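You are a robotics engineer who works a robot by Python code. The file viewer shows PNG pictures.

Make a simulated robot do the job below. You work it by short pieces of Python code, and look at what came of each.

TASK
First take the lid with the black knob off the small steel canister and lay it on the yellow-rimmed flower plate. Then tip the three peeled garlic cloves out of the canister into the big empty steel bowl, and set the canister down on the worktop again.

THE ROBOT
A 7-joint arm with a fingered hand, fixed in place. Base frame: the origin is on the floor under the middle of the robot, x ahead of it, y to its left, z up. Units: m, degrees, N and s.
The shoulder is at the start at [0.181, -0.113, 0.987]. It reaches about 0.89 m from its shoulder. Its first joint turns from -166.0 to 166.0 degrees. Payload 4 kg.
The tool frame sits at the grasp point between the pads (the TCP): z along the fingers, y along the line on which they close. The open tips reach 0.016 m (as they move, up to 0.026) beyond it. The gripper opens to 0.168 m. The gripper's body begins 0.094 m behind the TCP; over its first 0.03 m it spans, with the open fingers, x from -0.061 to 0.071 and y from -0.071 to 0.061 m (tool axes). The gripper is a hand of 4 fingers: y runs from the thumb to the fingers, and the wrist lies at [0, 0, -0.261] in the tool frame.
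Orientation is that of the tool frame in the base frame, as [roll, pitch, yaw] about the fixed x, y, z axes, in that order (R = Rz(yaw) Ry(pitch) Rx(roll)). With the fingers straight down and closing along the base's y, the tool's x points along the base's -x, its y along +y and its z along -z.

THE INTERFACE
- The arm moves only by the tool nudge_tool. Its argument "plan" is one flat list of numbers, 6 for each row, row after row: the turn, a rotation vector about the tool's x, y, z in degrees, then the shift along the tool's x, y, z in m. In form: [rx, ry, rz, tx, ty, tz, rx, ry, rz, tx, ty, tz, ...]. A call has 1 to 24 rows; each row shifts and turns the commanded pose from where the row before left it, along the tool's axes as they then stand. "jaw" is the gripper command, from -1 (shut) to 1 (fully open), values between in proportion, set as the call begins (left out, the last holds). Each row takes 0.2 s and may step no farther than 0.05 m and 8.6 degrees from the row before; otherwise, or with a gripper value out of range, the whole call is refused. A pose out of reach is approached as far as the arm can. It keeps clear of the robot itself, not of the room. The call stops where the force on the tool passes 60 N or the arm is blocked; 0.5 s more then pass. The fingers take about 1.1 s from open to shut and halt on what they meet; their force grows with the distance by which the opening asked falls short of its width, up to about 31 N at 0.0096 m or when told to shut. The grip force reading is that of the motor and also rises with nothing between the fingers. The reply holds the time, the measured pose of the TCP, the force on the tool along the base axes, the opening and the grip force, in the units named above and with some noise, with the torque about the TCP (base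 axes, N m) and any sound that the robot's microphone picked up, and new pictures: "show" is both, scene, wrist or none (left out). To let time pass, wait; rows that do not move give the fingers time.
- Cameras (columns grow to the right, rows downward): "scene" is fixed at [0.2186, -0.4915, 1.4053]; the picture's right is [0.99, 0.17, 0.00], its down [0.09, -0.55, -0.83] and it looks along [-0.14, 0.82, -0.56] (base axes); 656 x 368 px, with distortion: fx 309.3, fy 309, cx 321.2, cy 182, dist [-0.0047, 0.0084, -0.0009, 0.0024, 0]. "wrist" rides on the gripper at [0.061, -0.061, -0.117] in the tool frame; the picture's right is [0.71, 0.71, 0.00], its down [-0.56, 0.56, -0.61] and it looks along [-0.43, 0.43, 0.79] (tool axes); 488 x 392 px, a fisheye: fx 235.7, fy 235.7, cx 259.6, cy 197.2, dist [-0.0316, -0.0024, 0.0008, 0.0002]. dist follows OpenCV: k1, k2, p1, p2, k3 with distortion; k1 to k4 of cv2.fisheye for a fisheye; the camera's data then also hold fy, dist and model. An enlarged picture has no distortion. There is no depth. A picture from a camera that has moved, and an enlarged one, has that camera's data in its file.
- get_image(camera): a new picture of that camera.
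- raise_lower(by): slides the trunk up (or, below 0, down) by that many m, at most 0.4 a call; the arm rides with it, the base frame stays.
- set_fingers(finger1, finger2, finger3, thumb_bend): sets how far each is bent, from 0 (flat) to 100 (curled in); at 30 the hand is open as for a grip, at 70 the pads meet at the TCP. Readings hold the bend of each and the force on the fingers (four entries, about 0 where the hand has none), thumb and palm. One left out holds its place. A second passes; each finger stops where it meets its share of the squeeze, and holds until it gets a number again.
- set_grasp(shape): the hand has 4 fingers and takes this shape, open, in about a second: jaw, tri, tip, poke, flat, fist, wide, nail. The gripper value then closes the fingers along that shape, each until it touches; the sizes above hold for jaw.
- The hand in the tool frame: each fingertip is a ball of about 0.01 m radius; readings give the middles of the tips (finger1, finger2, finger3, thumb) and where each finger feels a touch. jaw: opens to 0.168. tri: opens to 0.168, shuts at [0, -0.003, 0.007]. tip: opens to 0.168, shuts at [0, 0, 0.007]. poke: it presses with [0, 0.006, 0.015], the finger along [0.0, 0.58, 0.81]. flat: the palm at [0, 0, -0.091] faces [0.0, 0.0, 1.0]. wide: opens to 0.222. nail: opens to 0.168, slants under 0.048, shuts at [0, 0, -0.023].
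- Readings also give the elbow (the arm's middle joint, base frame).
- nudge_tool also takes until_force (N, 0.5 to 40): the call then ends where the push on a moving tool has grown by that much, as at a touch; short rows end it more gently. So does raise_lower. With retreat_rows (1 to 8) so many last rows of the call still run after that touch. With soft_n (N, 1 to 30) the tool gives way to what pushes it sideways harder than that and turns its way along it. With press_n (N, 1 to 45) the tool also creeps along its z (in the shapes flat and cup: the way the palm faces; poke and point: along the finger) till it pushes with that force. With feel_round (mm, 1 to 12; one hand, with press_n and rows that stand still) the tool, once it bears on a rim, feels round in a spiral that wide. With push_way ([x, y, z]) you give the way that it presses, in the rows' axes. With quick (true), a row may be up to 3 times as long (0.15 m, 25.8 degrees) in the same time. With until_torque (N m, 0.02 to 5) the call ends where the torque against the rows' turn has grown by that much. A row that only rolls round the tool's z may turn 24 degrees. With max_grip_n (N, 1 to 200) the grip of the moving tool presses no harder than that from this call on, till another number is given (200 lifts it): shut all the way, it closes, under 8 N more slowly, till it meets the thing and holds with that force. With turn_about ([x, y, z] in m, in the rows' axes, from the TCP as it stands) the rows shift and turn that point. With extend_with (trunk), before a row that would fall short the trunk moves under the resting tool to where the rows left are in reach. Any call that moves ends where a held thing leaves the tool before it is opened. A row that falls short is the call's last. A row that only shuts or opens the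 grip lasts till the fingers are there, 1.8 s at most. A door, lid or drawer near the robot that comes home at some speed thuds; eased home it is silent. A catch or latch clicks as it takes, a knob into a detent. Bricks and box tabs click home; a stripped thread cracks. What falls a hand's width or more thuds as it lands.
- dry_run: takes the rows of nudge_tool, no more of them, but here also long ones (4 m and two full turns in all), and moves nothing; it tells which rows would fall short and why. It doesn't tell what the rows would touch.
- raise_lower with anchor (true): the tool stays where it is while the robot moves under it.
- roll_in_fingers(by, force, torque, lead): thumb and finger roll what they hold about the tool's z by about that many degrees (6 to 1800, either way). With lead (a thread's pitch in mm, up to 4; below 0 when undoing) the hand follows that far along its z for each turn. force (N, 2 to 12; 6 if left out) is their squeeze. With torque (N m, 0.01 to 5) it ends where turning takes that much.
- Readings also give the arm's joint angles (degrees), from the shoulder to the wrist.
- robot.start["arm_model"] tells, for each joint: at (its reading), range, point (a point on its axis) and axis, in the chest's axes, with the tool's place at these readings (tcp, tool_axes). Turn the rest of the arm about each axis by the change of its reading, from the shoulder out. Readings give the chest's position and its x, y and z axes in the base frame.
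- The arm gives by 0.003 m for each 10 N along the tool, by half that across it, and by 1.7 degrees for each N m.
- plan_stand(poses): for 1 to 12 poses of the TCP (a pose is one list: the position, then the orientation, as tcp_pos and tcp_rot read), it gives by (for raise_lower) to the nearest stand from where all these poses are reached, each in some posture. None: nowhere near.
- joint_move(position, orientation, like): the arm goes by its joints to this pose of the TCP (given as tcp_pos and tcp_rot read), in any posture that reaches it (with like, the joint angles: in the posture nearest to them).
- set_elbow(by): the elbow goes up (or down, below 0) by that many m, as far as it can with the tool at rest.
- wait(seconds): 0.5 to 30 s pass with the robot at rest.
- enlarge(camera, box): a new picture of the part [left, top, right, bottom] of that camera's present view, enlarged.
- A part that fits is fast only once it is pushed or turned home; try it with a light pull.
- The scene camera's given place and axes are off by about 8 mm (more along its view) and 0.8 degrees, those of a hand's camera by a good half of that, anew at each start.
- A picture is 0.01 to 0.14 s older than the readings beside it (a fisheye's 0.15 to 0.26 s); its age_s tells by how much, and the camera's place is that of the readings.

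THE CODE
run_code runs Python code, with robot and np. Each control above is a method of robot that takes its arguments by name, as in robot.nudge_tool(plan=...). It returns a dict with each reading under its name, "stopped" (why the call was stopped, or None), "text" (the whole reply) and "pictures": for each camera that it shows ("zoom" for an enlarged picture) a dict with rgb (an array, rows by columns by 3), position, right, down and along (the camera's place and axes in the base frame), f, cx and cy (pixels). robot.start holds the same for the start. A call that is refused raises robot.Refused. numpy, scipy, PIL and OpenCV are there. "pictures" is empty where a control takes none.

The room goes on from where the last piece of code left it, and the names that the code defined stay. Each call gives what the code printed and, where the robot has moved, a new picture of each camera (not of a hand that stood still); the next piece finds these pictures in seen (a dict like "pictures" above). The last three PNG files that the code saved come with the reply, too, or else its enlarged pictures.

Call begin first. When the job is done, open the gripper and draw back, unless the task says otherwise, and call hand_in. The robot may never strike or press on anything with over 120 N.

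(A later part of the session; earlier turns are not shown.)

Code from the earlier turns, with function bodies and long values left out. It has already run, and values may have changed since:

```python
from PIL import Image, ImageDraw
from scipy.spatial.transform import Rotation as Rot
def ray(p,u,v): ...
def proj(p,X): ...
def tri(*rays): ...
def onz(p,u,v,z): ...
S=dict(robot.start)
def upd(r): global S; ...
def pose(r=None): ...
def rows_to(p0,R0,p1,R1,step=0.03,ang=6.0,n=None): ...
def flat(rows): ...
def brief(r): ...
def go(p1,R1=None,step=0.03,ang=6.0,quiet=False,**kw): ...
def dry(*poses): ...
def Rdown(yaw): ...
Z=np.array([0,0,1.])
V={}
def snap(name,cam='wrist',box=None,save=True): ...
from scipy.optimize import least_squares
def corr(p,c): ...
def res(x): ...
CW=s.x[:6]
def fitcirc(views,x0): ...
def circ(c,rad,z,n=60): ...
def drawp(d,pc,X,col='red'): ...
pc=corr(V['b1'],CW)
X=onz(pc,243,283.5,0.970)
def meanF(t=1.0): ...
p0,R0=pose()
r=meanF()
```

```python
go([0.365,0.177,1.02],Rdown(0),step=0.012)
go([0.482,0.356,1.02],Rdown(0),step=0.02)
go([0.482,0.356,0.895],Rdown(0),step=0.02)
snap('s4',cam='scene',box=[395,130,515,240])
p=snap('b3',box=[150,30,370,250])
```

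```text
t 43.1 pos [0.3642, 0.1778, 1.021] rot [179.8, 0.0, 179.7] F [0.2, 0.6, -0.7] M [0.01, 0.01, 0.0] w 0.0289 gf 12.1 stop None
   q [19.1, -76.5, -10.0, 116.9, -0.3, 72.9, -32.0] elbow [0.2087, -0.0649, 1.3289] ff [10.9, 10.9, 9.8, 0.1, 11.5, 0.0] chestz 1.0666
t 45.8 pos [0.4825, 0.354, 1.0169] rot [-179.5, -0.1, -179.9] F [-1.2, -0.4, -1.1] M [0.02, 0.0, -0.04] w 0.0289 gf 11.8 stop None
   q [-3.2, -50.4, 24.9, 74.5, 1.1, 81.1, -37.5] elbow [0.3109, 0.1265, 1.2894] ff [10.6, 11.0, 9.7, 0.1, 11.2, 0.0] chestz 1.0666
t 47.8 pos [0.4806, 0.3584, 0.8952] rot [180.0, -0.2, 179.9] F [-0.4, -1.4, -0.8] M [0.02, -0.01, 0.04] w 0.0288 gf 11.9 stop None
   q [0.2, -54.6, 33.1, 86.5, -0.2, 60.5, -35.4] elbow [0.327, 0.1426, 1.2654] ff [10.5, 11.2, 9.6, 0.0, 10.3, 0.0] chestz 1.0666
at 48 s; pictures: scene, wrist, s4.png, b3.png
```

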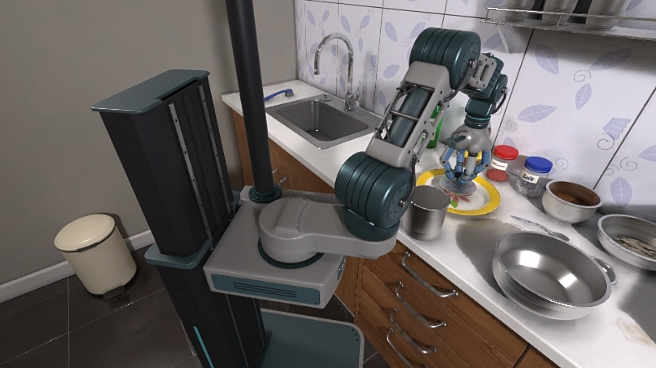

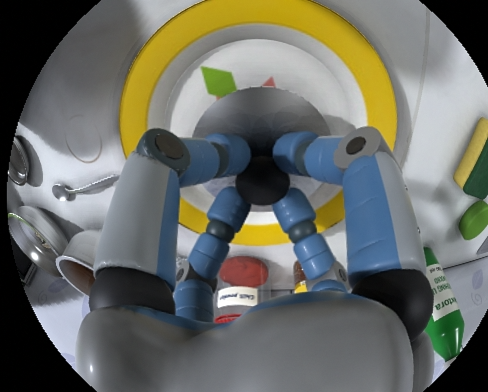

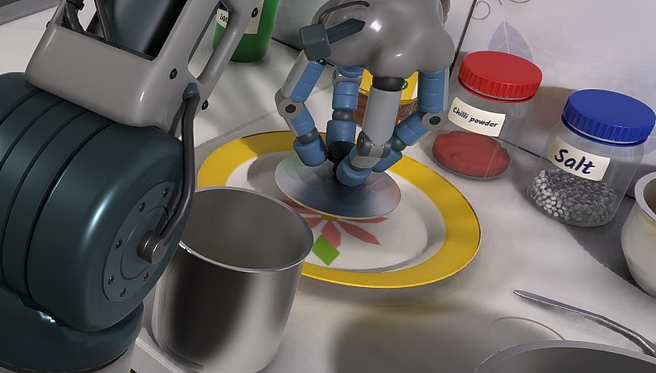

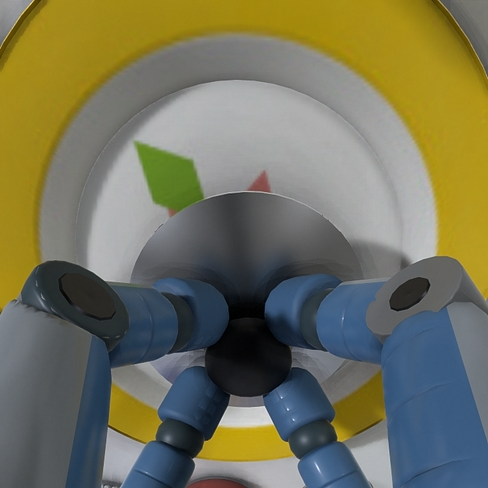

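```python
go([0.481,0.357,0.845],Rdown(0),step=0.003,until_force=2.5)
r=meanF();print(r['text'])
snap('s4',cam='scene',box=[415,150,505,230])
```

```text
t 50.9 pos [0.4817, 0.3579, 0.8626] rot [179.9, -0.2, -180.0] F [0.8, 0.2, 0.4] M [0.03, 0.01, 0.03] w 0.0288 gf 11.6 stop stopped in row 13: the force on the tool changed by as much as was asked; the commanded pose now lies on the row's line, as far along as the tool got
   q [0.5, -54.8, 36.3, 88.1, -0.3, 55.6, -35.5] elbow [0.3314, 0.149, 1.2542] ff [10.8, 12.0, 10.1, 0.0, 10.0, 0.0] chestz 1.0666
clock: 51.9
tcp_pos: [0.4829, 0.3564, 0.8631]
tcp_rot: [179.9, -0.2, -180.0]
contact_force: [-0.2, -0.1, 0.2]
mean force: [0.14, 0.05, 0.54]
moment: [0.01, -0.01, 0.04]
grip_width: 0.0288
grip_force: 12.2
shape: jaw
bend: [63.0, 63.0, 64.0, 63.0]
finger forces: [10.7, 12.1, 10.0, 0.0, 10.0, 0.0]
fingertips: [[0.0235, 0.0001, 0.0057], [0.0, 0.0239, 0.0075], [-0.023, -0.0001, 0.0058], [-0.0002, -0.0235, 0.006]]
touch: [[0.0167, 0.0006, 0.0078], [-0.0006, 0.0183, 0.0075], [-0.0162, -0.0005, 0.0083], [0.0013, -0.0157, 0.0077]]
joint angles: [0.6, -54.9, 36.2, 88.2, -0.3, 55.6, -35.6]
elbow: [0.3314, 0.149, 1.2542]
trunk travel left (down, up): [-0.55, 0.04]
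chest position: [-0.0005, 0.0011, 1.0666]
chest axes: [[1.0, 0.0, 0.0], [0.0, 1.0, -0.0001], [0.0, 0.0001, 1.0]]
at 52 s; pictures: scene, wrist, s4.png
```

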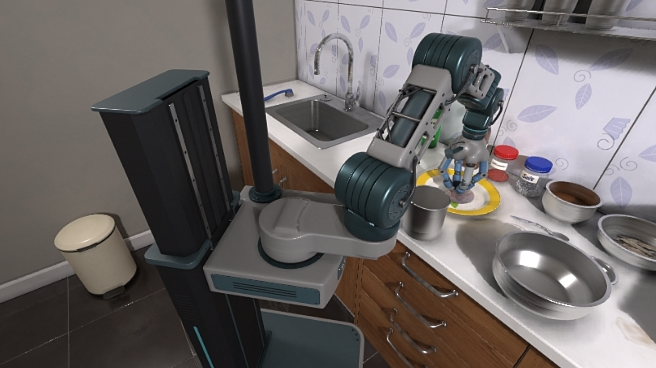

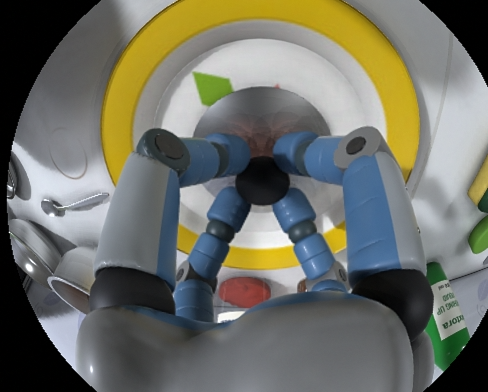

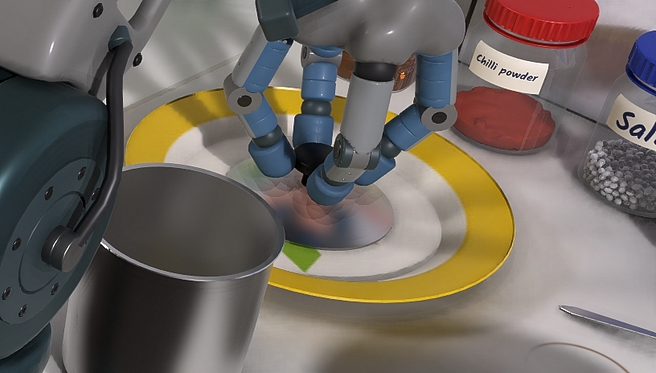

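```python
r=upd(robot.nudge_tool(plan=[0]*18,jaw=-0.2));brief(r)
p0,R0=pose()
go([p0[0],p0[1],0.92],Rdown(0),step=0.012)
go([0.47,0.34,1.05],Rdown(0),step=0.025)
snap('s4',cam='scene',box=[395,150,515,250])
go([0.40,0.215,1.05],Rdown(0),step=0.025,jaw=1)
snap('c0',box=[170,10,350,190])
```

```text
t 53.4 pos [0.483, 0.3564, 0.863] rot [180.0, -0.2, -180.0] F [0.0, -0.4, 0.2] M [0.0, 0.01, 0.01] w 0.0664 gf 0.1 stop None
   q [0.6, -54.8, 36.3, 88.2, -0.2, 55.6, -35.6] elbow [0.3314, 0.149, 1.2542] ff [0.0, 0.1, 0.0, 0.0, 0.0, 0.0] chestz 1.0666
t 54.9 pos [0.4831, 0.3557, 0.9212] rot [179.9, 0.4, -179.9] F [0.6, -0.2, -0.1] M [0.01, 0.0, 0.02] w 0.0664 gf 0.0 stop None
   q [-0.6, -53.8, 30.0, 86.0, 0.5, 63.7, -36.2] elbow [0.3179, 0.1353, 1.275] ff [0.0, 0.0, 0.1, 0.0, 0.1, 0.1] chestz 1.0666
t 56.6 pos [0.4699, 0.3402, 1.05] rot [179.8, -0.1, 180.0] F [-0.2, 0.5, 0.0] M [-0.01, 0.03, 0.01] w 0.067 gf 0.1 stop None
   q [-4.2, -48.9, 19.1, 76.5, -1.1, 84.3, -35.8] elbow [0.297, 0.109, 1.3026] ff [0.0, 0.1, 0.0, 0.1, 0.1, 0.0] chestz 1.0666
t 58.3 pos [0.3999, 0.2156, 1.0489] rot [-179.9, -0.1, -179.9] F [-0.6, 0.1, 0.4] M [-0.02, -0.02, -0.03] w 0.168 gf 0.1 stop None
   q [9.6, -63.8, -5.2, 106.5, 0.2, 78.9, -36.1] elbow [0.2297, -0.0182, 1.3291] ff [0.0, 0.1, 0.0, 0.0, 0.0, 0.0] chestz 1.0666
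at 58 s; pictures: scene, wrist, s4.png, c0.png
```

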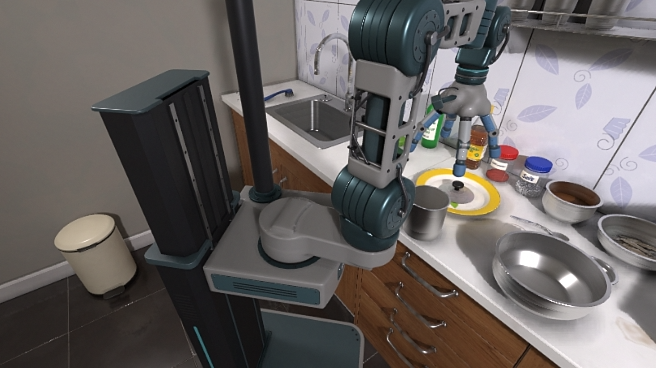

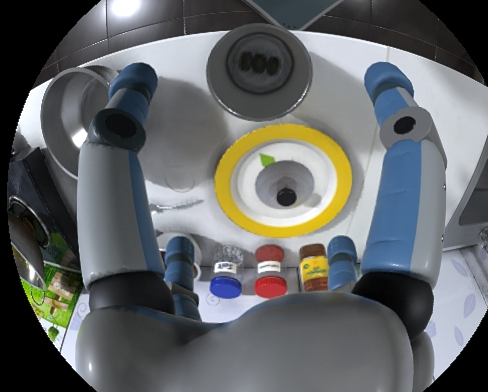

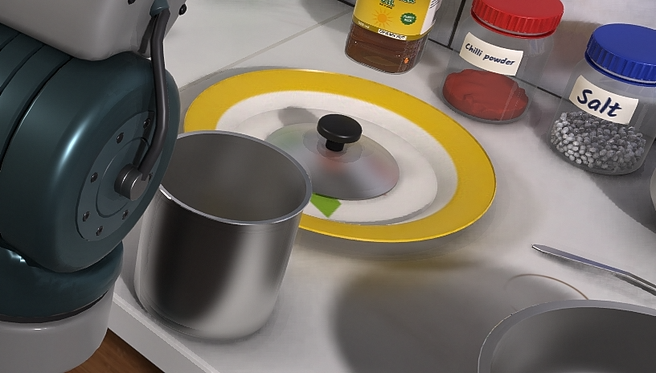

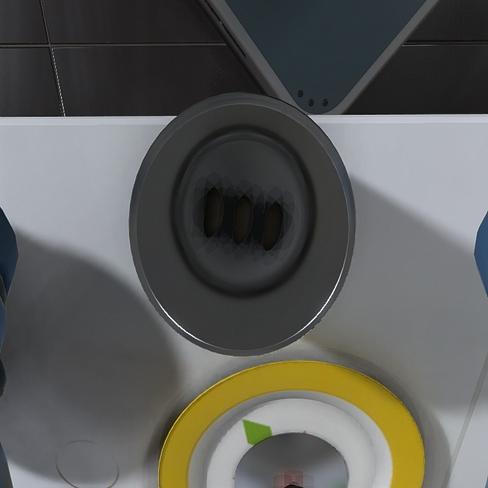

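```python
go([0.37,0.17,1.05],Rdown(-45),ang=8)
snap('c1',box=[160,20,360,220])
AM=robot.start['arm_model']
def fk(q,chest=np.array([-0.0005,0.001,1.067])):
    R=np.eye(3);t=np.zeros(3);pts=[]
    for i in range(7):
        a=np.array(AM['axis'][i]);a=a/np.linalg.norm(a);c=np.array(AM['point'][i])
        pts.append(R@c+t+chest)
        Ri=Rot.from_rotvec(a*np.radians(q[i]-AM['at'][i])).as_matrix()
        t=R@(c-Ri@c)+t;R=R@Ri
    return R@np.array(AM['tcp'])+t+chest,R@np.array(AM['tool_axes']).T,np.array(pts)
p,R,pts=fk(S['joint angles']);print(p,S['tcp_pos'],Rot.from_matrix(R).as_euler('xyz',degrees=True),S['tcp_rot'],pts)
LO=np.array(AM['range'])[:,0];HI=np.array(AM['range'])[:,1]
def ik(p,R,q0):
    q0=np.clip(np.array(q0,float),LO+1,HI-1)
    def f(q):
        pp,RR,_=fk(q)
        return np.concatenate([(pp-p)*1000,np.degrees(Rot.from_matrix(RR@R.T).as_rotvec())*3,(q-q0)*0.02,((q-(LO+HI)/2)/((HI-LO)/2))**5*0.7])
    s=least_squares(f,q0,bounds=(LO,HI));return s.x,np.linalg.norm(s.fun[:6])
def Rgrip(phi,lean,roll):
    # wrist leans toward heading phi by 'lean' deg; roll about tool z
    u=np.array([np.cos(np.radians(phi)),np.sin(np.radians(phi)),0]);ax=np.cross(Z,u)
    return Rot.from_rotvec(ax*np.radians(lean)).as_matrix()@Rdown(phi+roll)
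for phi in(-45,-25,0):
  for roll in (-45,45,135,-135):
    q=np.array(S['joint angles']);print('phi',phi,'roll',roll,'cam dir',(Rdown(phi+roll)@[1,-1,0]).round(1))
    for p,lean in(([0.364,0.177,0.886],35),([0.364,0.177,1.03],35),([0.5,0.08,1.05],0),([0.58,0.02,1.03],-40),([0.6,0.02,1.02],-70),([0.6,0.02,1.02],-100)):
        q,e=ik(np.array(p),Rgrip(phi,lean,roll),q)
        if lean in(35,-100):print('   ',lean,q.round(0),round(e,1))
```

```text
t 59.9 pos [0.371, 0.1714, 1.0503] rot [179.8, 0.1, 135.0] F [0.4, -0.6, 0.8] M [0.02, 0.03, -0.01] w 0.168 gf 0.0 stop None
   q [12.3, -66.9, -15.3, 115.9, 0.8, 79.3, 8.9] elbow [0.2032, -0.0655, 1.3301] ff [0.1, 0.1, 0.0, 0.0, 0.0, 0.1] chestz 1.0668
[0.3702 0.1717 1.0514] [0.371, 0.1714, 1.0503] [179.884    0.1317 134.9128] [179.8, 0.1, 135.0] [[ 0.0595  0.001   0.9073]
 [ 0.2217 -0.0343  0.9873]
 [ 0.2217 -0.0343  1.0671]
 [ 0.2017 -0.0625  1.3295]
 [ 0.326   0.1123  1.326 ]
 [ 0.3695  0.1718  1.3121]
 [ 0.3696  0.1718  1.2421]]
phi -45 roll -45 cam dir [-1.  1.  0.]
    35 [ 23. -40.  18. 130. -43.  41.  44.] 0.0
    35 [ 22. -35.   5. 114. -75.  60.  80.] 0.0
    -100 [-104.   88.   65.   85.   84.  -30.   15.] 0.1
phi -45 roll 45 cam dir [-1. -1.  0.]
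    35 [ 34. -56.  22. 123. -44.  41. -40.] 0.0
    35 [ 30. -47.   9. 109. -74.  58.  -7.] 0.0
    -100 [-104.   88.   65.   85.   84.  -30.  -75.] 0.1
phi -45 roll 135 cam dir [ 1. -1.  0.]
    35 [  45.  -69.   27.  115.  -46.   42. -126.] 0.0
    35 [ 37. -56.  13. 103. -75.  58. -94.] 0.0
    -100 [-104.   88.   65.   85.   84.  -30. -165.] 0.1
phi -45 roll -135 cam dir [1. 1. 0.]
    35 [  8. -19.  13. 137. -41.  44. 126.] 0.0
    35 [ 10. -16.   1. 120. -77.  63. 165.] 0.0
    -100 [-104.   88.   65.   85.   84.  -30.  105.] 0.1
phi -25 roll -45 cam dir [-1.3  0.6  0. ]
    35 [ 16. -37.  23. 122. -43.  54.  32.] 0.0
    35 [ 10. -24.  11. 108. -84.  69.  72.] 7.3
    -100 [ 13. -83.  34. 147.  84.   5.  47.] 47.8
phi -25 roll 45 cam dir [-0.6 -1.3  0. ]
    35 [ 29. -53.  28. 113. -47.  54. -51.] 0.0
    35 [ 11. -24.  11. 108. -84.  69. -18.] 7.3
    -100 [ 13. -83.  34. 147.  84.   5. -43.] 47.8
phi -25 roll 135 cam dir [ 1.3 -0.6  0. ]
    35 [  42.  -68.   35.  102.  -52.   55. -133.] 0.0
    35 [  11.  -24.   11.  108.  -84.   69. -108.] 7.3
    -100 [  13.  -83.   34.  147.   84.    5. -133.] 47.8
phi -25 roll -135 cam dir [0.6 1.3 0. ]
    35 [  2. -16.  18. 128. -39.  55. 113.] 0.0
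    35 [ 10. -23.  11. 109. -84.  69. 162.] 7.3
    -100 [ 13. -83.  34. 147.  84.   5. 137.] 47.8
phi 0 roll -45 cam dir [-1.4  0.   0. ]
    35 [  9. -36.  27. 114. -40.  66.  15.] 0.0
    35 [-19.  10.  10. 110. -84.  85.  46.] 22.2
    -100 [  90. -135.   55.  109.   84.  -46.   29.] 9.3
phi 0 roll 45 cam dir [ 0.  -1.4  0. ]
    35 [ 22. -52.  33. 103. -48.  67. -64.] 0.0
    35 [-19.  10.  10. 110. -84.  85. -44.] 22.2
    -100 [  90. -135.   55.  109.   84.  -46.  -61.] 9.3
phi 0 roll 135 cam dir [ 1.4 -0.   0. ]
    35 [-28.  15.  20. 123. -22.  70. 166.] 0.0
    35 [-61.  52.  14.  97.  21. 104. 122.] 0.1
    -100 [-97. 135.  56. 109. -84. -53.  59.] 5.2
phi 0 roll -135 cam dir [-0.   1.4  0. ]
    35 [ -7. -15.  22. 121. -32.  67.  93.] 0.0
    35 [-19.  11.  10. 110. -84.  85. 136.] 22.2
    -100 [  90. -135.   55.  109.   84.  -46.  119.] 9.3
at 60 s; pictures: scene, wrist, c1.png
```

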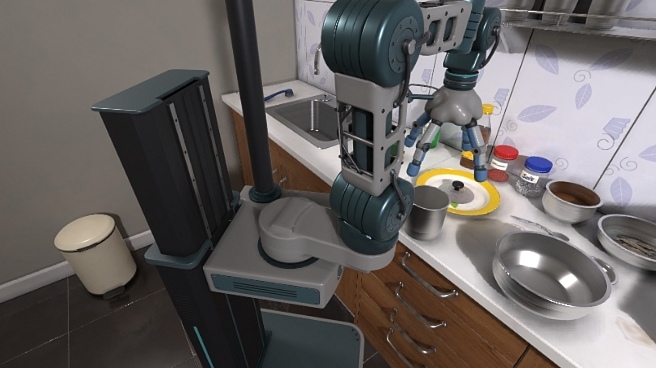

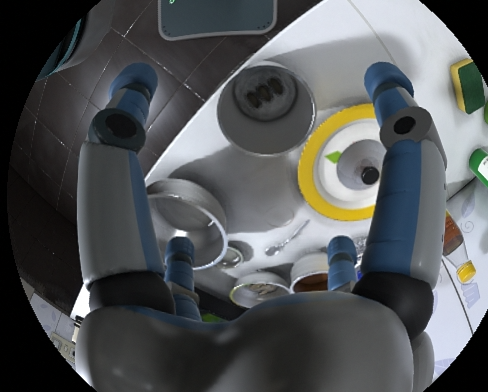

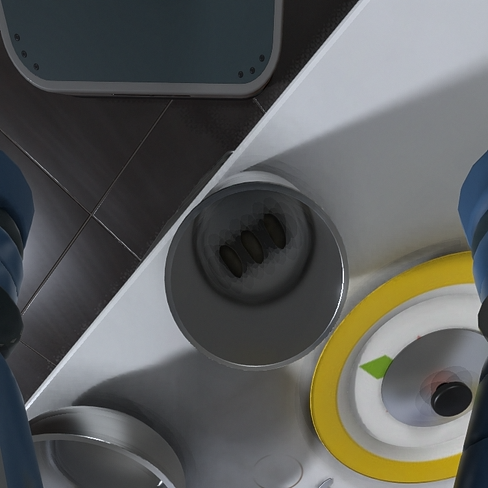

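```python
print('rim',fitcirc(dict(c0=[(129,222),(355,222),(242,92),(242,356)],c1=[(164,277),(349,277),(257,182),(257,370)]),[0.364,0.177,0.934,0.052]))
def ik1(p,R,q1,q0):
    def f(x):
        pp,RR,_=fk([q1,*x]);return np.concatenate([(pp-p)*1000,np.degrees(Rot.from_matrix(RR@R.T).as_rotvec())*3])
    lo=LO[1:].copy();hi=HI[1:].copy();lo[-1]=-720;hi[-1]=720
    s=least_squares(f,np.clip(q0,lo+1,hi-1),bounds=(lo,hi),max_nfev=40);return np.array([q1,*s.x]),np.linalg.norm(s.fun)
def margin(q): return np.min(np.minimum(q-LO,HI-q)[:6])
print('pour')
for phi in(-30,-15,0,15,30,45,60,75,90):
    out=[]
    for q1 in(-60,-30,0,30,60,90,120,150):
        R=Rgrip(phi,-100,45);p=np.array([0.59,0.02,1.02]);w=p-0.22*R[:,2]
        sh=np.array([0.06+0.166*np.cos(np.radians(q1)),-0.166*np.sin(np.radians(q1))]);hd=np.degrees(np.arctan2(*(w[:2]-sh)[::-1]))
        q,e=ik1(p,R,q1,[-hd-q1,20,120,0,-30,0])
        if e<1: out.append((margin(q),q))
    out.sort(key=lambda a:-a[0]);print(phi,[(int(m),q.round(0).astype(int).tolist()) for m,q in out[:3]])
print('grasp')
for phi in(-150,-120,-90,-60,-30,0,30,60,90,120,150,180):
    out=[]
    for q1 in(-30,0,30,60,90):
        R=Rgrip(phi,35,45);p=np.array([0.364,0.177,0.886]);w=p-0.22*R[:,2]
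        sh=np.array([0.06+0.166*np.cos(np.radians(q1)),-0.166*np.sin(np.radians(q1))]);hd=np.degrees(np.arctan2(*(w[:2]-sh)[::-1]))
        q,e=ik1(p,R,q1,[-hd-q1,20,120,0,50,0])
        if e<1: out.append((margin(q),q))
    out.sort(key=lambda a:-a[0]);print(phi,[(int(m),q.round(0).astype(int).tolist()) for m,q in out[:2]])
```

```text
rim (array([0.364 , 0.1774, 0.9376, 0.0511]), 0.00020922481864269247)
pour
-30 []
-15 [(0, [-60, 75, 35, 147, 2, -101, -133])]
0 [(1, [-60, 78, 43, 142, 51, -113, -83])]
15 [(24, [90, -103, 45, 123, -44, -87, -179]), (3, [60, -79, 37, 144, -21, -101, -156]), (0, [120, -134, 48, 106, -3, -74, -137])]
30 [(15, [120, -115, 59, 93, -69, -53, -192]), (4, [60, -81, 40, 142, 39, -105, -96]), (4, [90, -114, 54, 117, 80, -96, -54])]
45 [(7, [120, -108, 68, 74, -77, -32, -186]), (2, [150, -133, 87, 29, -69, -21, -159])]
60 [(3, [120, -104, 93, 18, -80, -14, -156])]
75 []
90 []
grasp
-150 []
-120 [(4, [90, -130, 18, 126, -11, 3, 29]), (3, [60, -111, 5, 143, -5, -3, 37])]
-90 [(19, [90, -116, 27, 112, -33, 20, -2]), (13, [60, -90, 14, 134, -31, 12, -3])]
-60 [(33, [60, -84, 27, 113, -44, 34, -24]), (23, [90, -111, 44, 85, -52, 44, -14])]
-30 [(31, [30, -53, 27, 116, -46, 51, -48]), (24, [60, -86, 44, 85, -60, 57, -29])]
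0 [(29, [30, -61, 38, 96, -54, 68, -56]), (28, [0, -24, 24, 118, -36, 66, -82])]
30 [(35, [0, -39, 27, 111, -21, 76, -107]), (26, [-30, 0, 21, 120, 0, 74, -135])]
60 [(37, [0, -57, 27, 110, 9, 78, -146]), (26, [30, -90, 42, 84, 6, 89, -141])]
90 [(32, [0, -73, 26, 114, 31, 71, -179]), (16, [-30, -34, 16, 131, 32, 62, -185])]
120 [(22, [0, -87, 20, 125, 38, 60, -198]), (18, [30, -116, 37, 98, 53, 66, -214])]
150 [(11, [30, -124, 25, 118, 46, 48, 137]), (6, [0, -99, 11, 140, 39, 45, 149])]
180 [(6, [30, -128, 12, 138, 40, 28, 123])]
at 60 s; pictures: none, as the robot has not moved
```

```python
C0=np.array([0.364,0.1774]);BOWL=np.array([0.586,0.019])
def dry2(poses):
    p0,R0=pose();rows=[]
    for p1,R1 in poses:
        p1=np.array(p1,float);rows+=rows_to(p0,R0,p1,R1,n=1);p0,R0=p1,R1
    r=robot.dry_run(plan=flat(rows));print(r['text']);return r
ROLL=-135
for php in (10,20,30):
    u=np.array([np.cos(np.radians(php)),np.sin(np.radians(php))]);B=BOWL+0.02*u
    path=[([*C0,1.05],Rgrip(-45,0,-45)),([*C0,1.05],Rgrip(-45,0,ROLL)),([*C0,1.0],Rgrip(-45,35,ROLL)),([*C0,0.886],Rgrip(-45,35,ROLL)),([*C0,0.95],Rgrip(-45,35,ROLL)),([0.42,0.13,1.03],Rgrip(-30,10,ROLL)),([*B,1.04],Rgrip(php,-10,ROLL))]
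    path+=[([*B,1.03],Rgrip(php,l,ROLL)) for l in(-30,-45,-55,-65,-75,-85,-95,-105)]
    print(php);r=dry2(path)
print(r.keys())
```

```text
10
every row is in reach
fingertips at the last pose, as now bent (base frame): [[0.583, 0.084, 1.096], [0.605, -0.046, 1.096], [0.639, -0.041, 0.968], [0.616, 0.089, 0.968]]
20
every row is in reach
fingertips at the last pose, as now bent (base frame): [[0.571, 0.082, 1.096], [0.616, -0.041, 1.096], [0.648, -0.031, 0.968], [0.603, 0.094, 0.968]]
30
every row is in reach
fingertips at the last pose, as now bent (base frame): [[0.56, 0.079, 1.096], [0.626, -0.035, 1.096], [0.655, -0.019, 0.968], [0.589, 0.096, 0.968]]
dict_keys(['stopped', 'text', 'every row is in reach', 'fingertips at the last pose, as now bent (base frame)', 'pictures'])
at 60 s; pictures: scene, wrist
```

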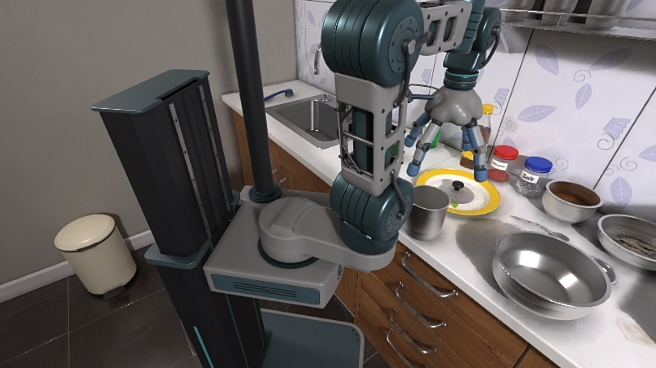

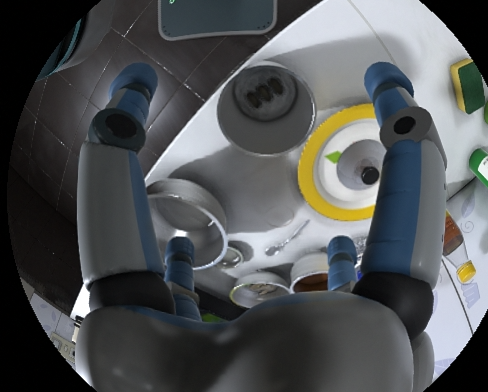

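```python
PHP=20
u=np.array([np.cos(np.radians(PHP)),np.sin(np.radians(PHP))]);B=BOWL+0.02*u
go([0.42,0.13,1.06],Rgrip(-30,0,-60),ang=8)
go([0.42,0.13,1.06],Rgrip(-30,0,ROLL),ang=8,jaw=0.3)
go([*B,1.06],Rgrip(PHP,-10,ROLL),ang=6,step=0.025)
go([*B,1.06],Rgrip(PHP,-55,ROLL),ang=5)
snap('s5',cam='scene')
```

```text
t 61.6 pos [0.4175, 0.1282, 1.0621] rot [-179.7, 0.1, 89.9] F [0.3, 0.2, -0.9] M [-0.02, -0.01, 0.02] w 0.168 gf 0.1 stop None
   q [14.1, -54.4, -13.8, 112.4, -0.8, 81.7, 41.1] elbow [0.1998, -0.0597, 1.3295] ff [0.1, 0.1, 0.0, 0.0, 0.0, 0.1] chestz 1.0669
t 64.1 pos [0.4219, 0.131, 1.0592] rot [-179.9, 0.0, 14.7] F [0.3, 0.6, 0.7] M [0.0, -0.01, 0.04] w 0.1091 gf 0.1 stop None
   q [5.6, -42.2, -17.3, 115.9, -0.5, 81.4, 112.4] elbow [0.1925, -0.0428, 1.3257] ff [0.1, 0.0, 0.0, 0.1, 0.0, 0.0] chestz 1.0665
t 66.3 pos [0.6067, 0.0243, 1.0596] rot [172.7, -7.0, 65.9] F [-0.4, -0.2, 0.1] M [-0.02, -0.03, 0.02] w 0.1092 gf 0.1 stop None
   q [22.7, -33.3, 7.3, 90.9, -5.1, 71.8, 40.1] elbow [0.2801, -0.0506, 1.323] ff [0.0, 0.1, 0.1, 0.0, 0.1, 0.1] chestz 1.0665
t 68.5 pos [0.6014, 0.0268, 1.0611] rot [134.6, -35.4, 80.0] F [0.6, -0.2, -0.4] M [0.0, -0.03, 0.02] w 0.1092 gf 0.1 stop None
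   q [35.9, -47.7, -19.0, 139.7, -6.5, 4.4, 40.9] elbow [0.1453, -0.1065, 1.3237] ff [0.0, 0.0, 0.0, 0.0, 0.0, 0.1] chestz 1.0662
at 69 s; pictures: scene, wrist, s5.png
```

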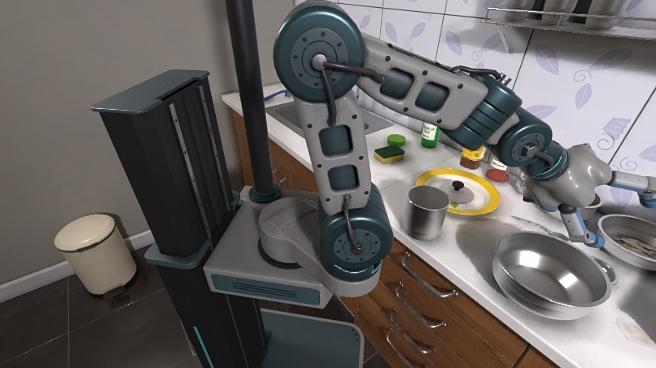

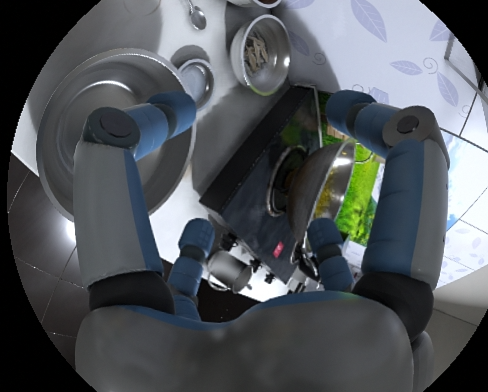

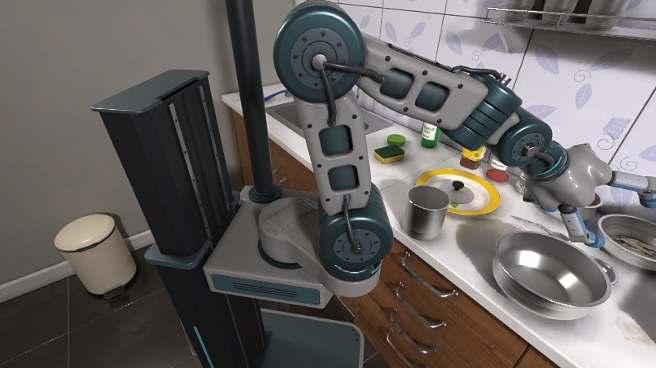

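```python
for l in(-70,-80,-90,-100):
    r=go([*B,1.05],Rgrip(PHP,l,ROLL),ang=3)
    if r['stopped']:break
print(r['text'])
```

```text
t 70.0 pos [0.6056, 0.0259, 1.0494] rot [117.3, -41.8, 91.2] F [0.6, 0.8, 0.0] M [0.0, 0.03, -0.04] w 0.1092 gf 0.0 stop None
   q [46.0, -60.9, -8.9, 147.8, -5.7, -28.8, 40.5] elbow [0.1725, -0.1199, 1.3338] ff [0.0, 0.0, 0.1, 0.0, 0.1, 0.0] chestz 1.0669
t 71.2 pos [0.6057, 0.0256, 1.0499] rot [104.2, -43.9, 99.9] F [0.1, 0.5, -0.4] M [0.0, -0.01, -0.02] w 0.1092 gf 0.2 stop None
   q [54.4, -73.1, 2.3, 147.8, -2.0, -49.9, 43.2] elbow [0.2023, -0.1209, 1.3291] ff [0.0, 0.0, 0.1, 0.1, 0.0, 0.0] chestz 1.0669
t 72.4 pos [0.6041, 0.0269, 1.0497] rot [90.1, -45.0, 110.0] F [0.0, 0.5, -0.4] M [-0.02, 0.04, 0.02] w 0.1092 gf 0.2 stop None
   q [56.7, -76.8, 14.2, 147.8, 0.0, -71.9, 45.0] elbow [0.2459, -0.1048, 1.3108] ff [0.1, 0.0, 0.0, 0.0, 0.0, 0.0] chestz 1.0669
t 73.6 pos [0.6051, 0.0251, 1.0505] rot [75.9, -44.0, 119.9] F [-0.6, -0.6, 0.7] M [0.0, -0.01, 0.0] w 0.1092 gf 0.0 stop None
   q [62.1, -82.1, 27.0, 141.9, -1.5, -88.8, 43.5] elbow [0.2798, -0.0947, 1.2839] ff [0.0, 0.0, 0.0, 0.1, 0.1, 0.0] chestz 1.0618
clock: 73.6
tcp_pos: [0.6051, 0.0251, 1.0505]
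tcp_rot: [75.9, -44.0, 119.9]
contact_force: [-0.6, -0.6, 0.7]
moment: [0.0, -0.01, 0.0]
grip_width: 0.1092
grip_force: 0.0
shape: jaw
bend: [44.0, 44.0, 44.0, 44.0]
finger forces: [0.0, 0.0, 0.0, 0.1, 0.1, 0.0]
fingertips: [[0.0641, 0.0002, 0.0071], [-0.0009, 0.0632, 0.0066], [-0.0631, -0.0002, 0.0064], [0.0, -0.0638, 0.007]]
joint angles: [62.1, -82.1, 27.0, 141.9, -1.5, -88.8, 43.5]
elbow: [0.2798, -0.0947, 1.2839]
joints allow a turn about the tool's z of: [130.0, -220.0]
trunk travel left (down, up): [-0.55, 0.04]
chest position: [0.0008, 0.0007, 1.0618]
chest axes: [[1.0, 0.0, 0.0003], [0.0, 1.0, 0.0002], [-0.0003, -0.0002, 1.0]]
at 74 s; pictures: scene, wrist
```

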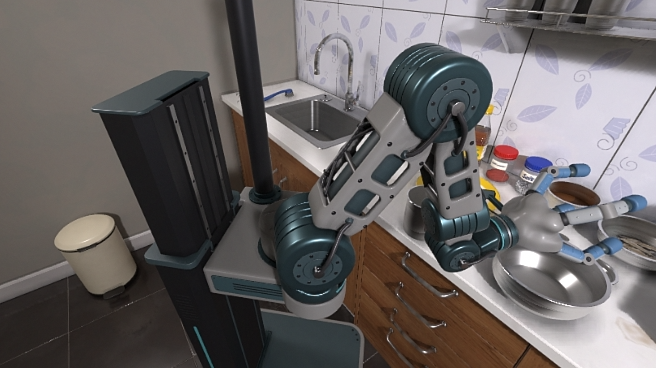

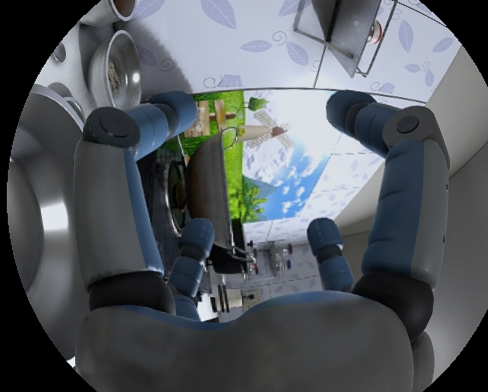

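```python
go([*B,1.06],Rgrip(PHP,-55,ROLL),ang=5)
go([*B,1.06],Rgrip(PHP,-10,ROLL),ang=6)
go([0.42,0.13,1.06],Rgrip(-30,5,ROLL),ang=6,step=0.025,jaw=1)
RG=Rgrip(-45,35,ROLL)
go([*C0,1.02],RG,ang=5,step=0.02)
print(np.array(S['tcp_pos'])+np.array(S['fingertips'])@pose()[1].T)
snap('s4',cam='scene',box=[385,110,545,260])
```

```text
t 76.1 pos [0.6037, 0.0262, 1.0592] rot [134.7, -35.7, 80.3] F [-0.2, -0.8, 0.4] M [0.04, 0.02, 0.0] w 0.1092 gf 0.1 stop None
   q [57.0, -76.8, -6.3, 128.1, -0.3, 3.1, 44.9] elbow [0.1583, -0.1339, 1.3263] ff [0.0, 0.0, 0.0, 0.0, 0.0, 0.1] chestz 1.0643
t 78.4 pos [0.6067, 0.0261, 1.0602] rot [173.1, -6.8, 65.4] F [-0.3, 0.1, 0.9] M [0.02, 0.01, 0.0] w 0.1091 gf 0.0 stop None
   q [36.6, -52.7, 14.2, 81.5, -2.3, 74.7, 43.3] elbow [0.2874, -0.0722, 1.3109] ff [0.1, 0.0, 0.0, 0.0, 0.0, 0.0] chestz 1.0643
t 80.6 pos [0.42, 0.1292, 1.0606] rot [-176.7, 3.3, 15.0] F [0.3, 0.9, 0.1] M [0.02, 0.03, -0.01] w 0.1681 gf 0.1 stop None
   q [27.8, -60.7, -2.9, 101.8, -31.3, 82.0, 139.0] elbow [0.2293, -0.0656, 1.3265] ff [0.0, 0.1, 0.1, 0.1, 0.0, 0.0] chestz 1.0642
t 82.4 pos [0.3647, 0.1786, 1.02] rot [-153.5, 24.4, 5.6] F [-0.3, -0.3, 0.4] M [0.02, 0.0, -0.01] w 0.1681 gf 0.1 stop None
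   q [27.1, -42.7, 8.1, 112.1, -72.0, 58.0, 169.7] elbow [0.2766, -0.0567, 1.3188] ff [0.0, 0.0, 0.0, 0.0, 0.0, 0.0] chestz 1.0642
[[0.4467 0.1898 0.976 ]
 [0.3529 0.0955 0.9764]
 [0.2768 0.1739 1.053 ]
 [0.3714 0.2665 1.0527]]
at 82 s; pictures: scene, wrist, s4.png
```

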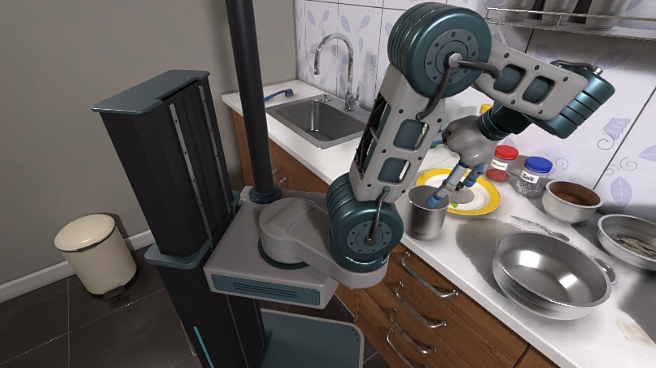

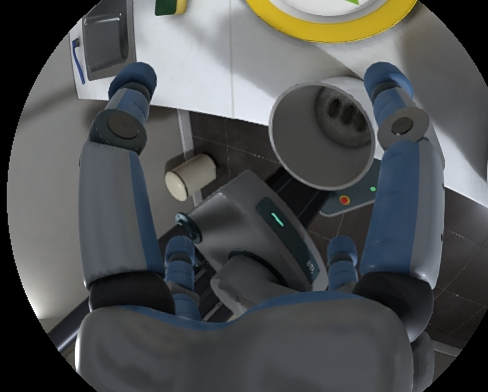

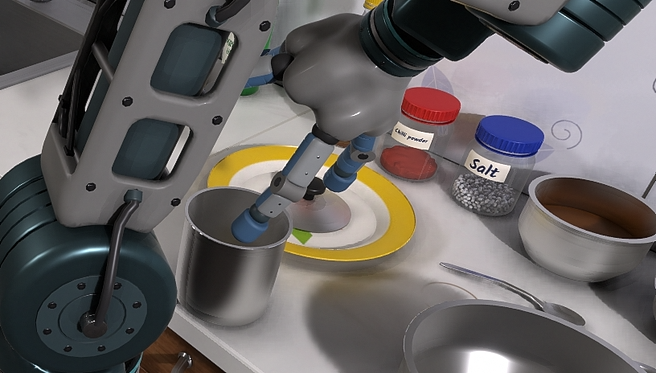

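```python
go([*C0,0.94],RG,step=0.006,until_force=3)
p=snap('d0');pc=corr(p,CW)
im=Image.fromarray(p['rgb']).resize((976,784),Image.LANCZOS);d=ImageDraw.Draw(im)
for uu,vv in proj(pc,circ(C0,0.0511,0.9376))*2+0.5: d.ellipse([uu-1,vv-1,uu+1,vv+1],fill='red')
im.save('d0.png')
snap('s4',cam='scene',box=[385,140,505,250])
```

```text
t 86.0 pos [0.3634, 0.1789, 0.94] rot [-153.4, 23.9, 5.7] F [0.2, 0.5, -0.1] M [0.0, -0.02, -0.01] w 0.1681 gf 0.1 stop None
   q [29.8, -48.7, 13.2, 122.4, -51.8, 48.7, 147.8] elbow [0.2946, -0.053, 1.3141] ff [0.0, 0.0, 0.1, 0.0, 0.0, 0.0] chestz 1.0642
at 86 s; pictures: scene, wrist, d0.png, s4.png
```

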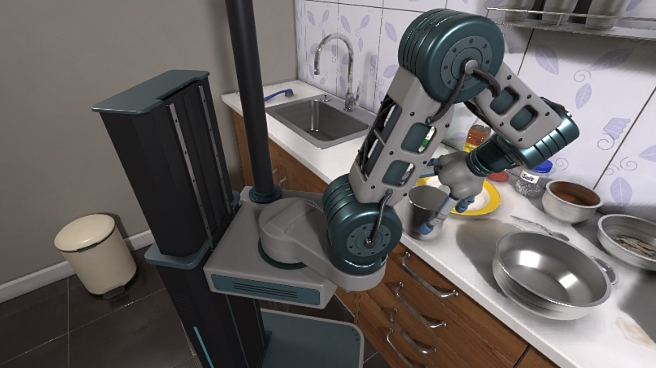

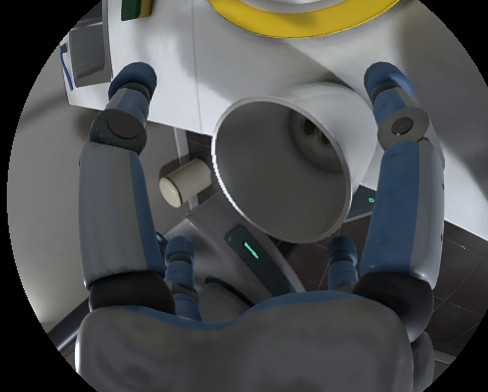

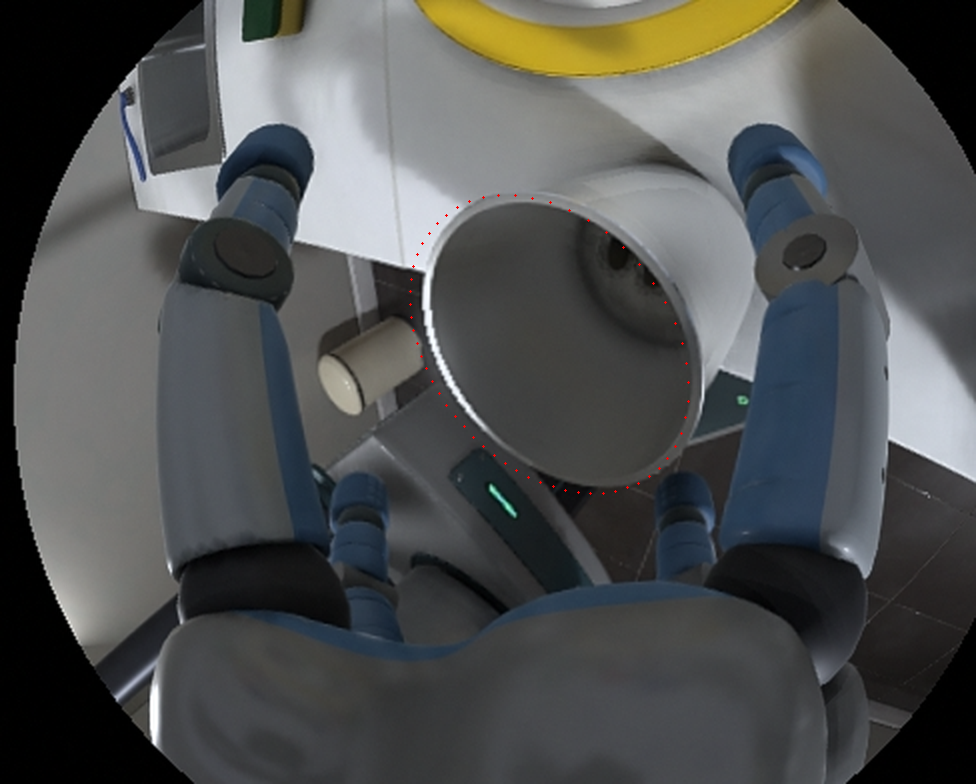

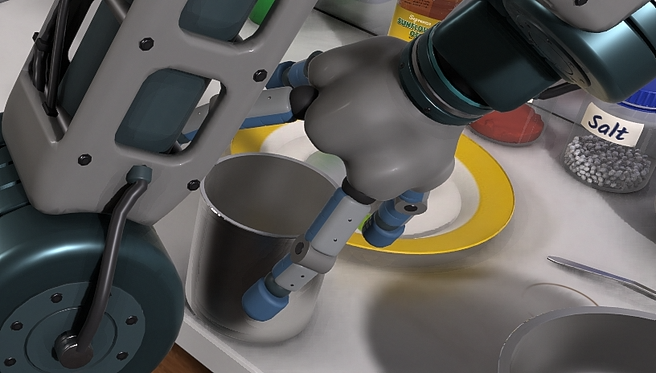

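```python
dp=[((a-0.5)/2,(b-0.5)/2) for a,b in[(422,300),(522,192),(704,385),(603,487),(470,421),(660,258),(452,216),(680,455)]]
print('rim',fitcirc(dict(d0=dp,c0=[(129,222),(355,222),(242,92),(242,356)],c1=[(164,277),(349,277),(257,182),(257,370)]),[0.364,0.177,0.934,0.052]))
print('rim',fitcirc(dict(d0=dp),[0.364,0.177,0.934,0.052]))
```

```text
rim (array([0.3651, 0.1769, 0.9329, 0.0521]), 0.000834126433624995)
rim (array([0.4686, 0.1854, 1.036 , 0.    ]), 1.4909900946866788e-09)
at 86 s; pictures: none, as the robot has not moved
```

```python
C0=np.array([0.365,0.177])
go([*C0,0.886],RG,step=0.005,until_force=3)
print(np.array(S['tcp_pos'])+np.array(S['fingertips'])@pose()[1].T)
snap('s4',cam='scene',box=[385,150,505,260])
```

```text
t 88.8 pos [0.3659, 0.1735, 0.8857] rot [-153.7, 23.8, 5.8] F [0.1, -0.1, -0.4] M [-0.01, -0.01, -0.04] w 0.1681 gf 0.1 stop None
   q [30.2, -50.2, 20.1, 125.6, -43.7, 41.5, 137.5] elbow [0.3213, -0.041, 1.2973] ff [0.0, 0.1, 0.1, 0.0, 0.0, 0.1] chestz 1.0642
[[0.4483 0.185  0.8426]
 [0.3549 0.0902 0.8421]
 [0.2777 0.1684 0.9178]
 [0.3718 0.2615 0.9182]]
at 89 s; pictures: scene, wrist, s4.png
```

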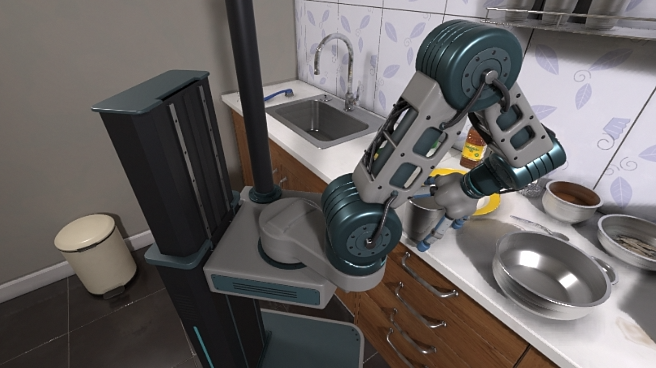

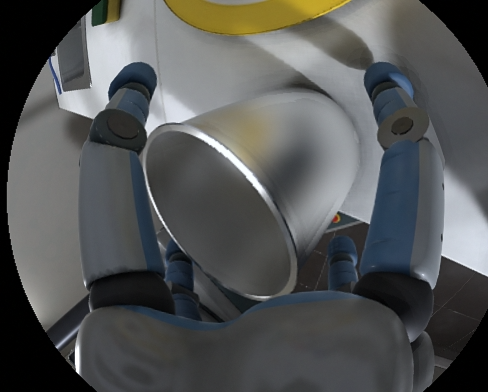

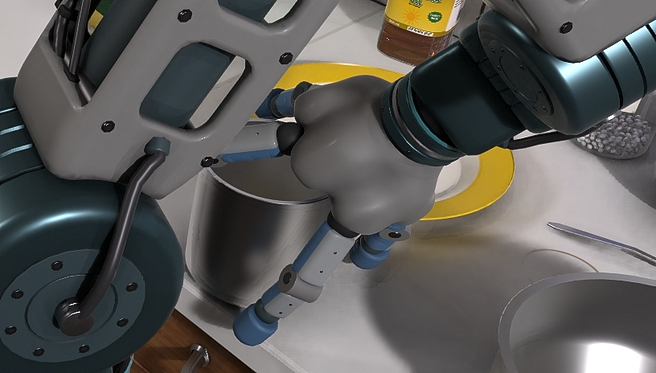

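```python
go([*C0,0.886],RG,step=0.004)
snap('e0',save=False)
r=upd(robot.nudge_tool(plan=[0]*18,jaw=0.62));print(r['bend'],r['finger forces'])
r=upd(robot.nudge_tool(plan=[0]*36,jaw=-1,max_grip_n=6));print(r['text'])
p0,R0=pose()
tips=p0+np.array(S['fingertips'])@R0.T;print(tips,np.hypot(*(tips[:,:2]-C0).T))
snap('s4',cam='scene',box=[385,150,505,260])
```

```text
t 89.4 pos [0.3647, 0.1792, 0.8866] rot [-153.7, 23.8, 5.8] F [-0.2, 0.5, -0.3] M [0.02, 0.01, 0.01] w 0.1681 gf 0.1 stop None
   q [29.7, -50.2, 20.0, 125.5, -43.8, 41.3, 138.0] elbow [0.3219, -0.0386, 1.2996] ff [0.1, 0.1, 0.1, 0.0, 0.0, 0.1] chestz 1.0642
[38.0, 38.0, 37.0, 38.0] [0.0, 0.1, 0.0, 0.0, 0.0, 0.0]
clock: 93.5
tcp_pos: [0.365, 0.1789, 0.8868]
tcp_rot: [-153.9, 23.6, 5.8]
contact_force: [0.2, -0.6, 0.6]
mean force: [0.04, -0.21, 0.41]
moment: [-0.13, -0.08, -0.02]
grip_width: 0.1089
grip_force: 5.4
shape: jaw
bend: [44.0, 45.0, 45.0, 44.0]
finger forces: [5.8, 5.9, 4.5, 0.1, 4.2, 0.1]
fingertips: [[0.0651, -0.0006, 0.0073], [0.0003, 0.0616, 0.0069], [-0.0621, 0.0009, 0.0074], [0.0001, -0.0647, 0.007]]
touch: [[0.0571, 0.0037, 0.0079], [0.0016, 0.0554, 0.0091], [-0.0616, -0.0016, -0.0253], [0.0006, -0.0633, -0.0272]]
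joint angles: [29.6, -50.3, 19.8, 125.5, -43.5, 41.3, 138.1]
elbow: [0.3202, -0.0401, 1.3002]
joints allow a turn about the tool's z of: [40.0, -360.0]
trunk travel left (down, up): [-0.549, 0.041]
chest position: [0.0002, 0.0001, 1.0642]
chest axes: [[1.0, -0.0001, -0.0001], [0.0001, 1.0, 0.0], [0.0001, 0.0, 1.0]]
[[0.4215 0.1884 0.855 ]
 [0.3573 0.1256 0.8562]
 [0.3053 0.1753 0.9052]
 [0.3677 0.2407 0.9071]] [0.0576 0.052  0.0597 0.0637]
at 93 s; pictures: scene, wrist, s4.png
```

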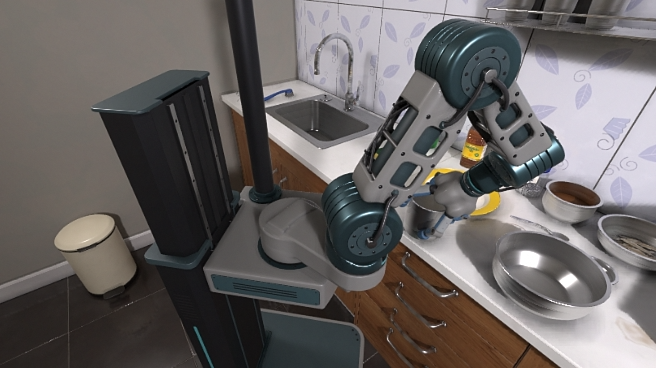

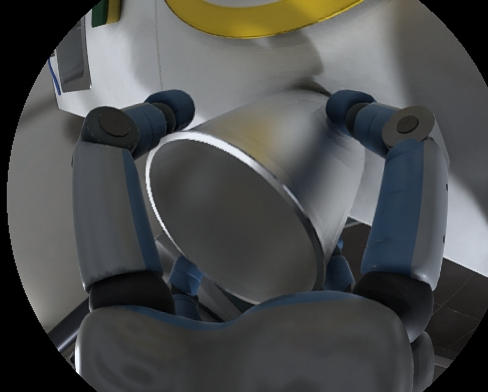

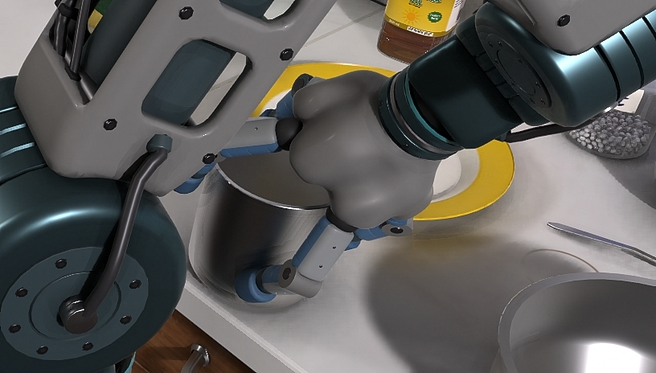

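```python
p=snap('e1',box=[120,70,380,330])
Image.fromarray(p['rgb']).resize((976,976),Image.LANCZOS).save('e1.png')
```

```text
at 93 s; pictures: e1.png
```

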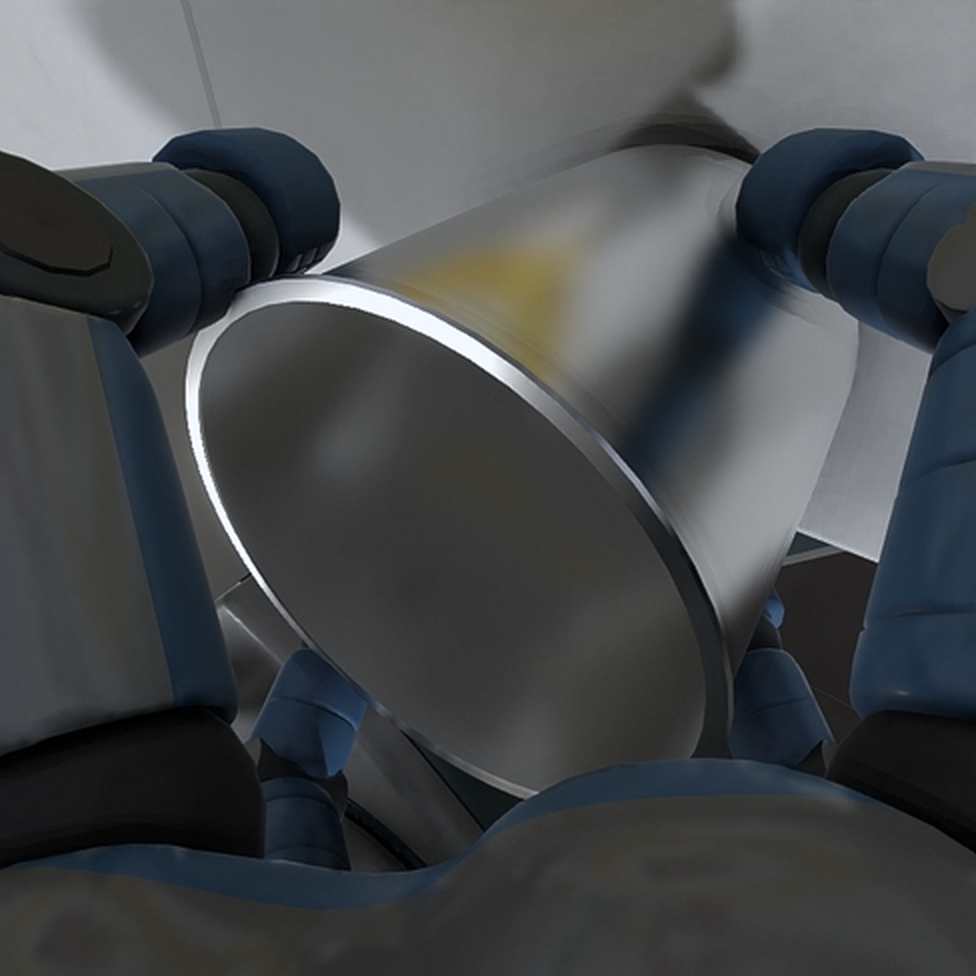

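```python
def fitrim(p,pts,c0,a0,rad=0.052):
    pc=corr(p,CW);rays=[ray(pc,*uv) for uv in pts]
    a0=np.array(a0,float);b1=np.cross(a0,[1,0.1,0]);b1/=np.linalg.norm(b1);b2=np.cross(a0,b1)
    t=np.linspace(0,2*np.pi,1500)
    def ax(x): a=a0+x[3]*b1+x[4]*b2;return a/np.linalg.norm(a)
    def f(x):
        a=ax(x);o=[]
        for oo,dd in rays:
            X=oo+dd*((x[:3]-oo)@a)/(dd@a);v=X-x[:3];v=v/np.linalg.norm(v);P=x[:3]+rad*v
            tan=np.cross(a,v);nn=np.cross(P-oo,tan);nn/=np.linalg.norm(nn);o.append(nn@dd)
        return np.array(o)*1000
    s=least_squares(f,[*c0,0,0],x_scale=[.01,.01,.01,.1,.1]);return s.x[:3],ax(s.x),float(np.sqrt(np.mean(s.fun**2)))
pts=[((a-0.5)/2,(b-0.5)/2) for a,b in[(185,400),(200,332),(250,287),(320,274),(400,290),(500,345),(600,435),(680,540),(722,630),(733,700),(215,520),(255,585),(300,640),(400,730),(480,783)]]
c,a,e=fitrim(V['e1'],pts,[0.37,0.17,0.935],[0,0,1]);print(c,a,np.degrees(np.arccos(a[2])),e, 'bottom',c-0.115*a)
p0,R0=pose();print('tool',R0.T@(c-p0),R0.T@a,np.degrees(np.arccos(-(R0.T@a)[2])))
Image.fromarray(V['e0']['rgb']).resize((976,784),Image.LANCZOS).save('e0.png')
```

```text
[0.3703 0.1709 0.9343] [ 0.0611 -0.0421  0.9972] 4.255465482360666 2.3550500269107264 bottom [0.3633 0.1758 0.8197]
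tool [-0.0149 -0.0123 -0.0445] [-0.3474 -0.3689 -0.8621] 30.44487276776006
at 93 s; pictures: e0.png
```

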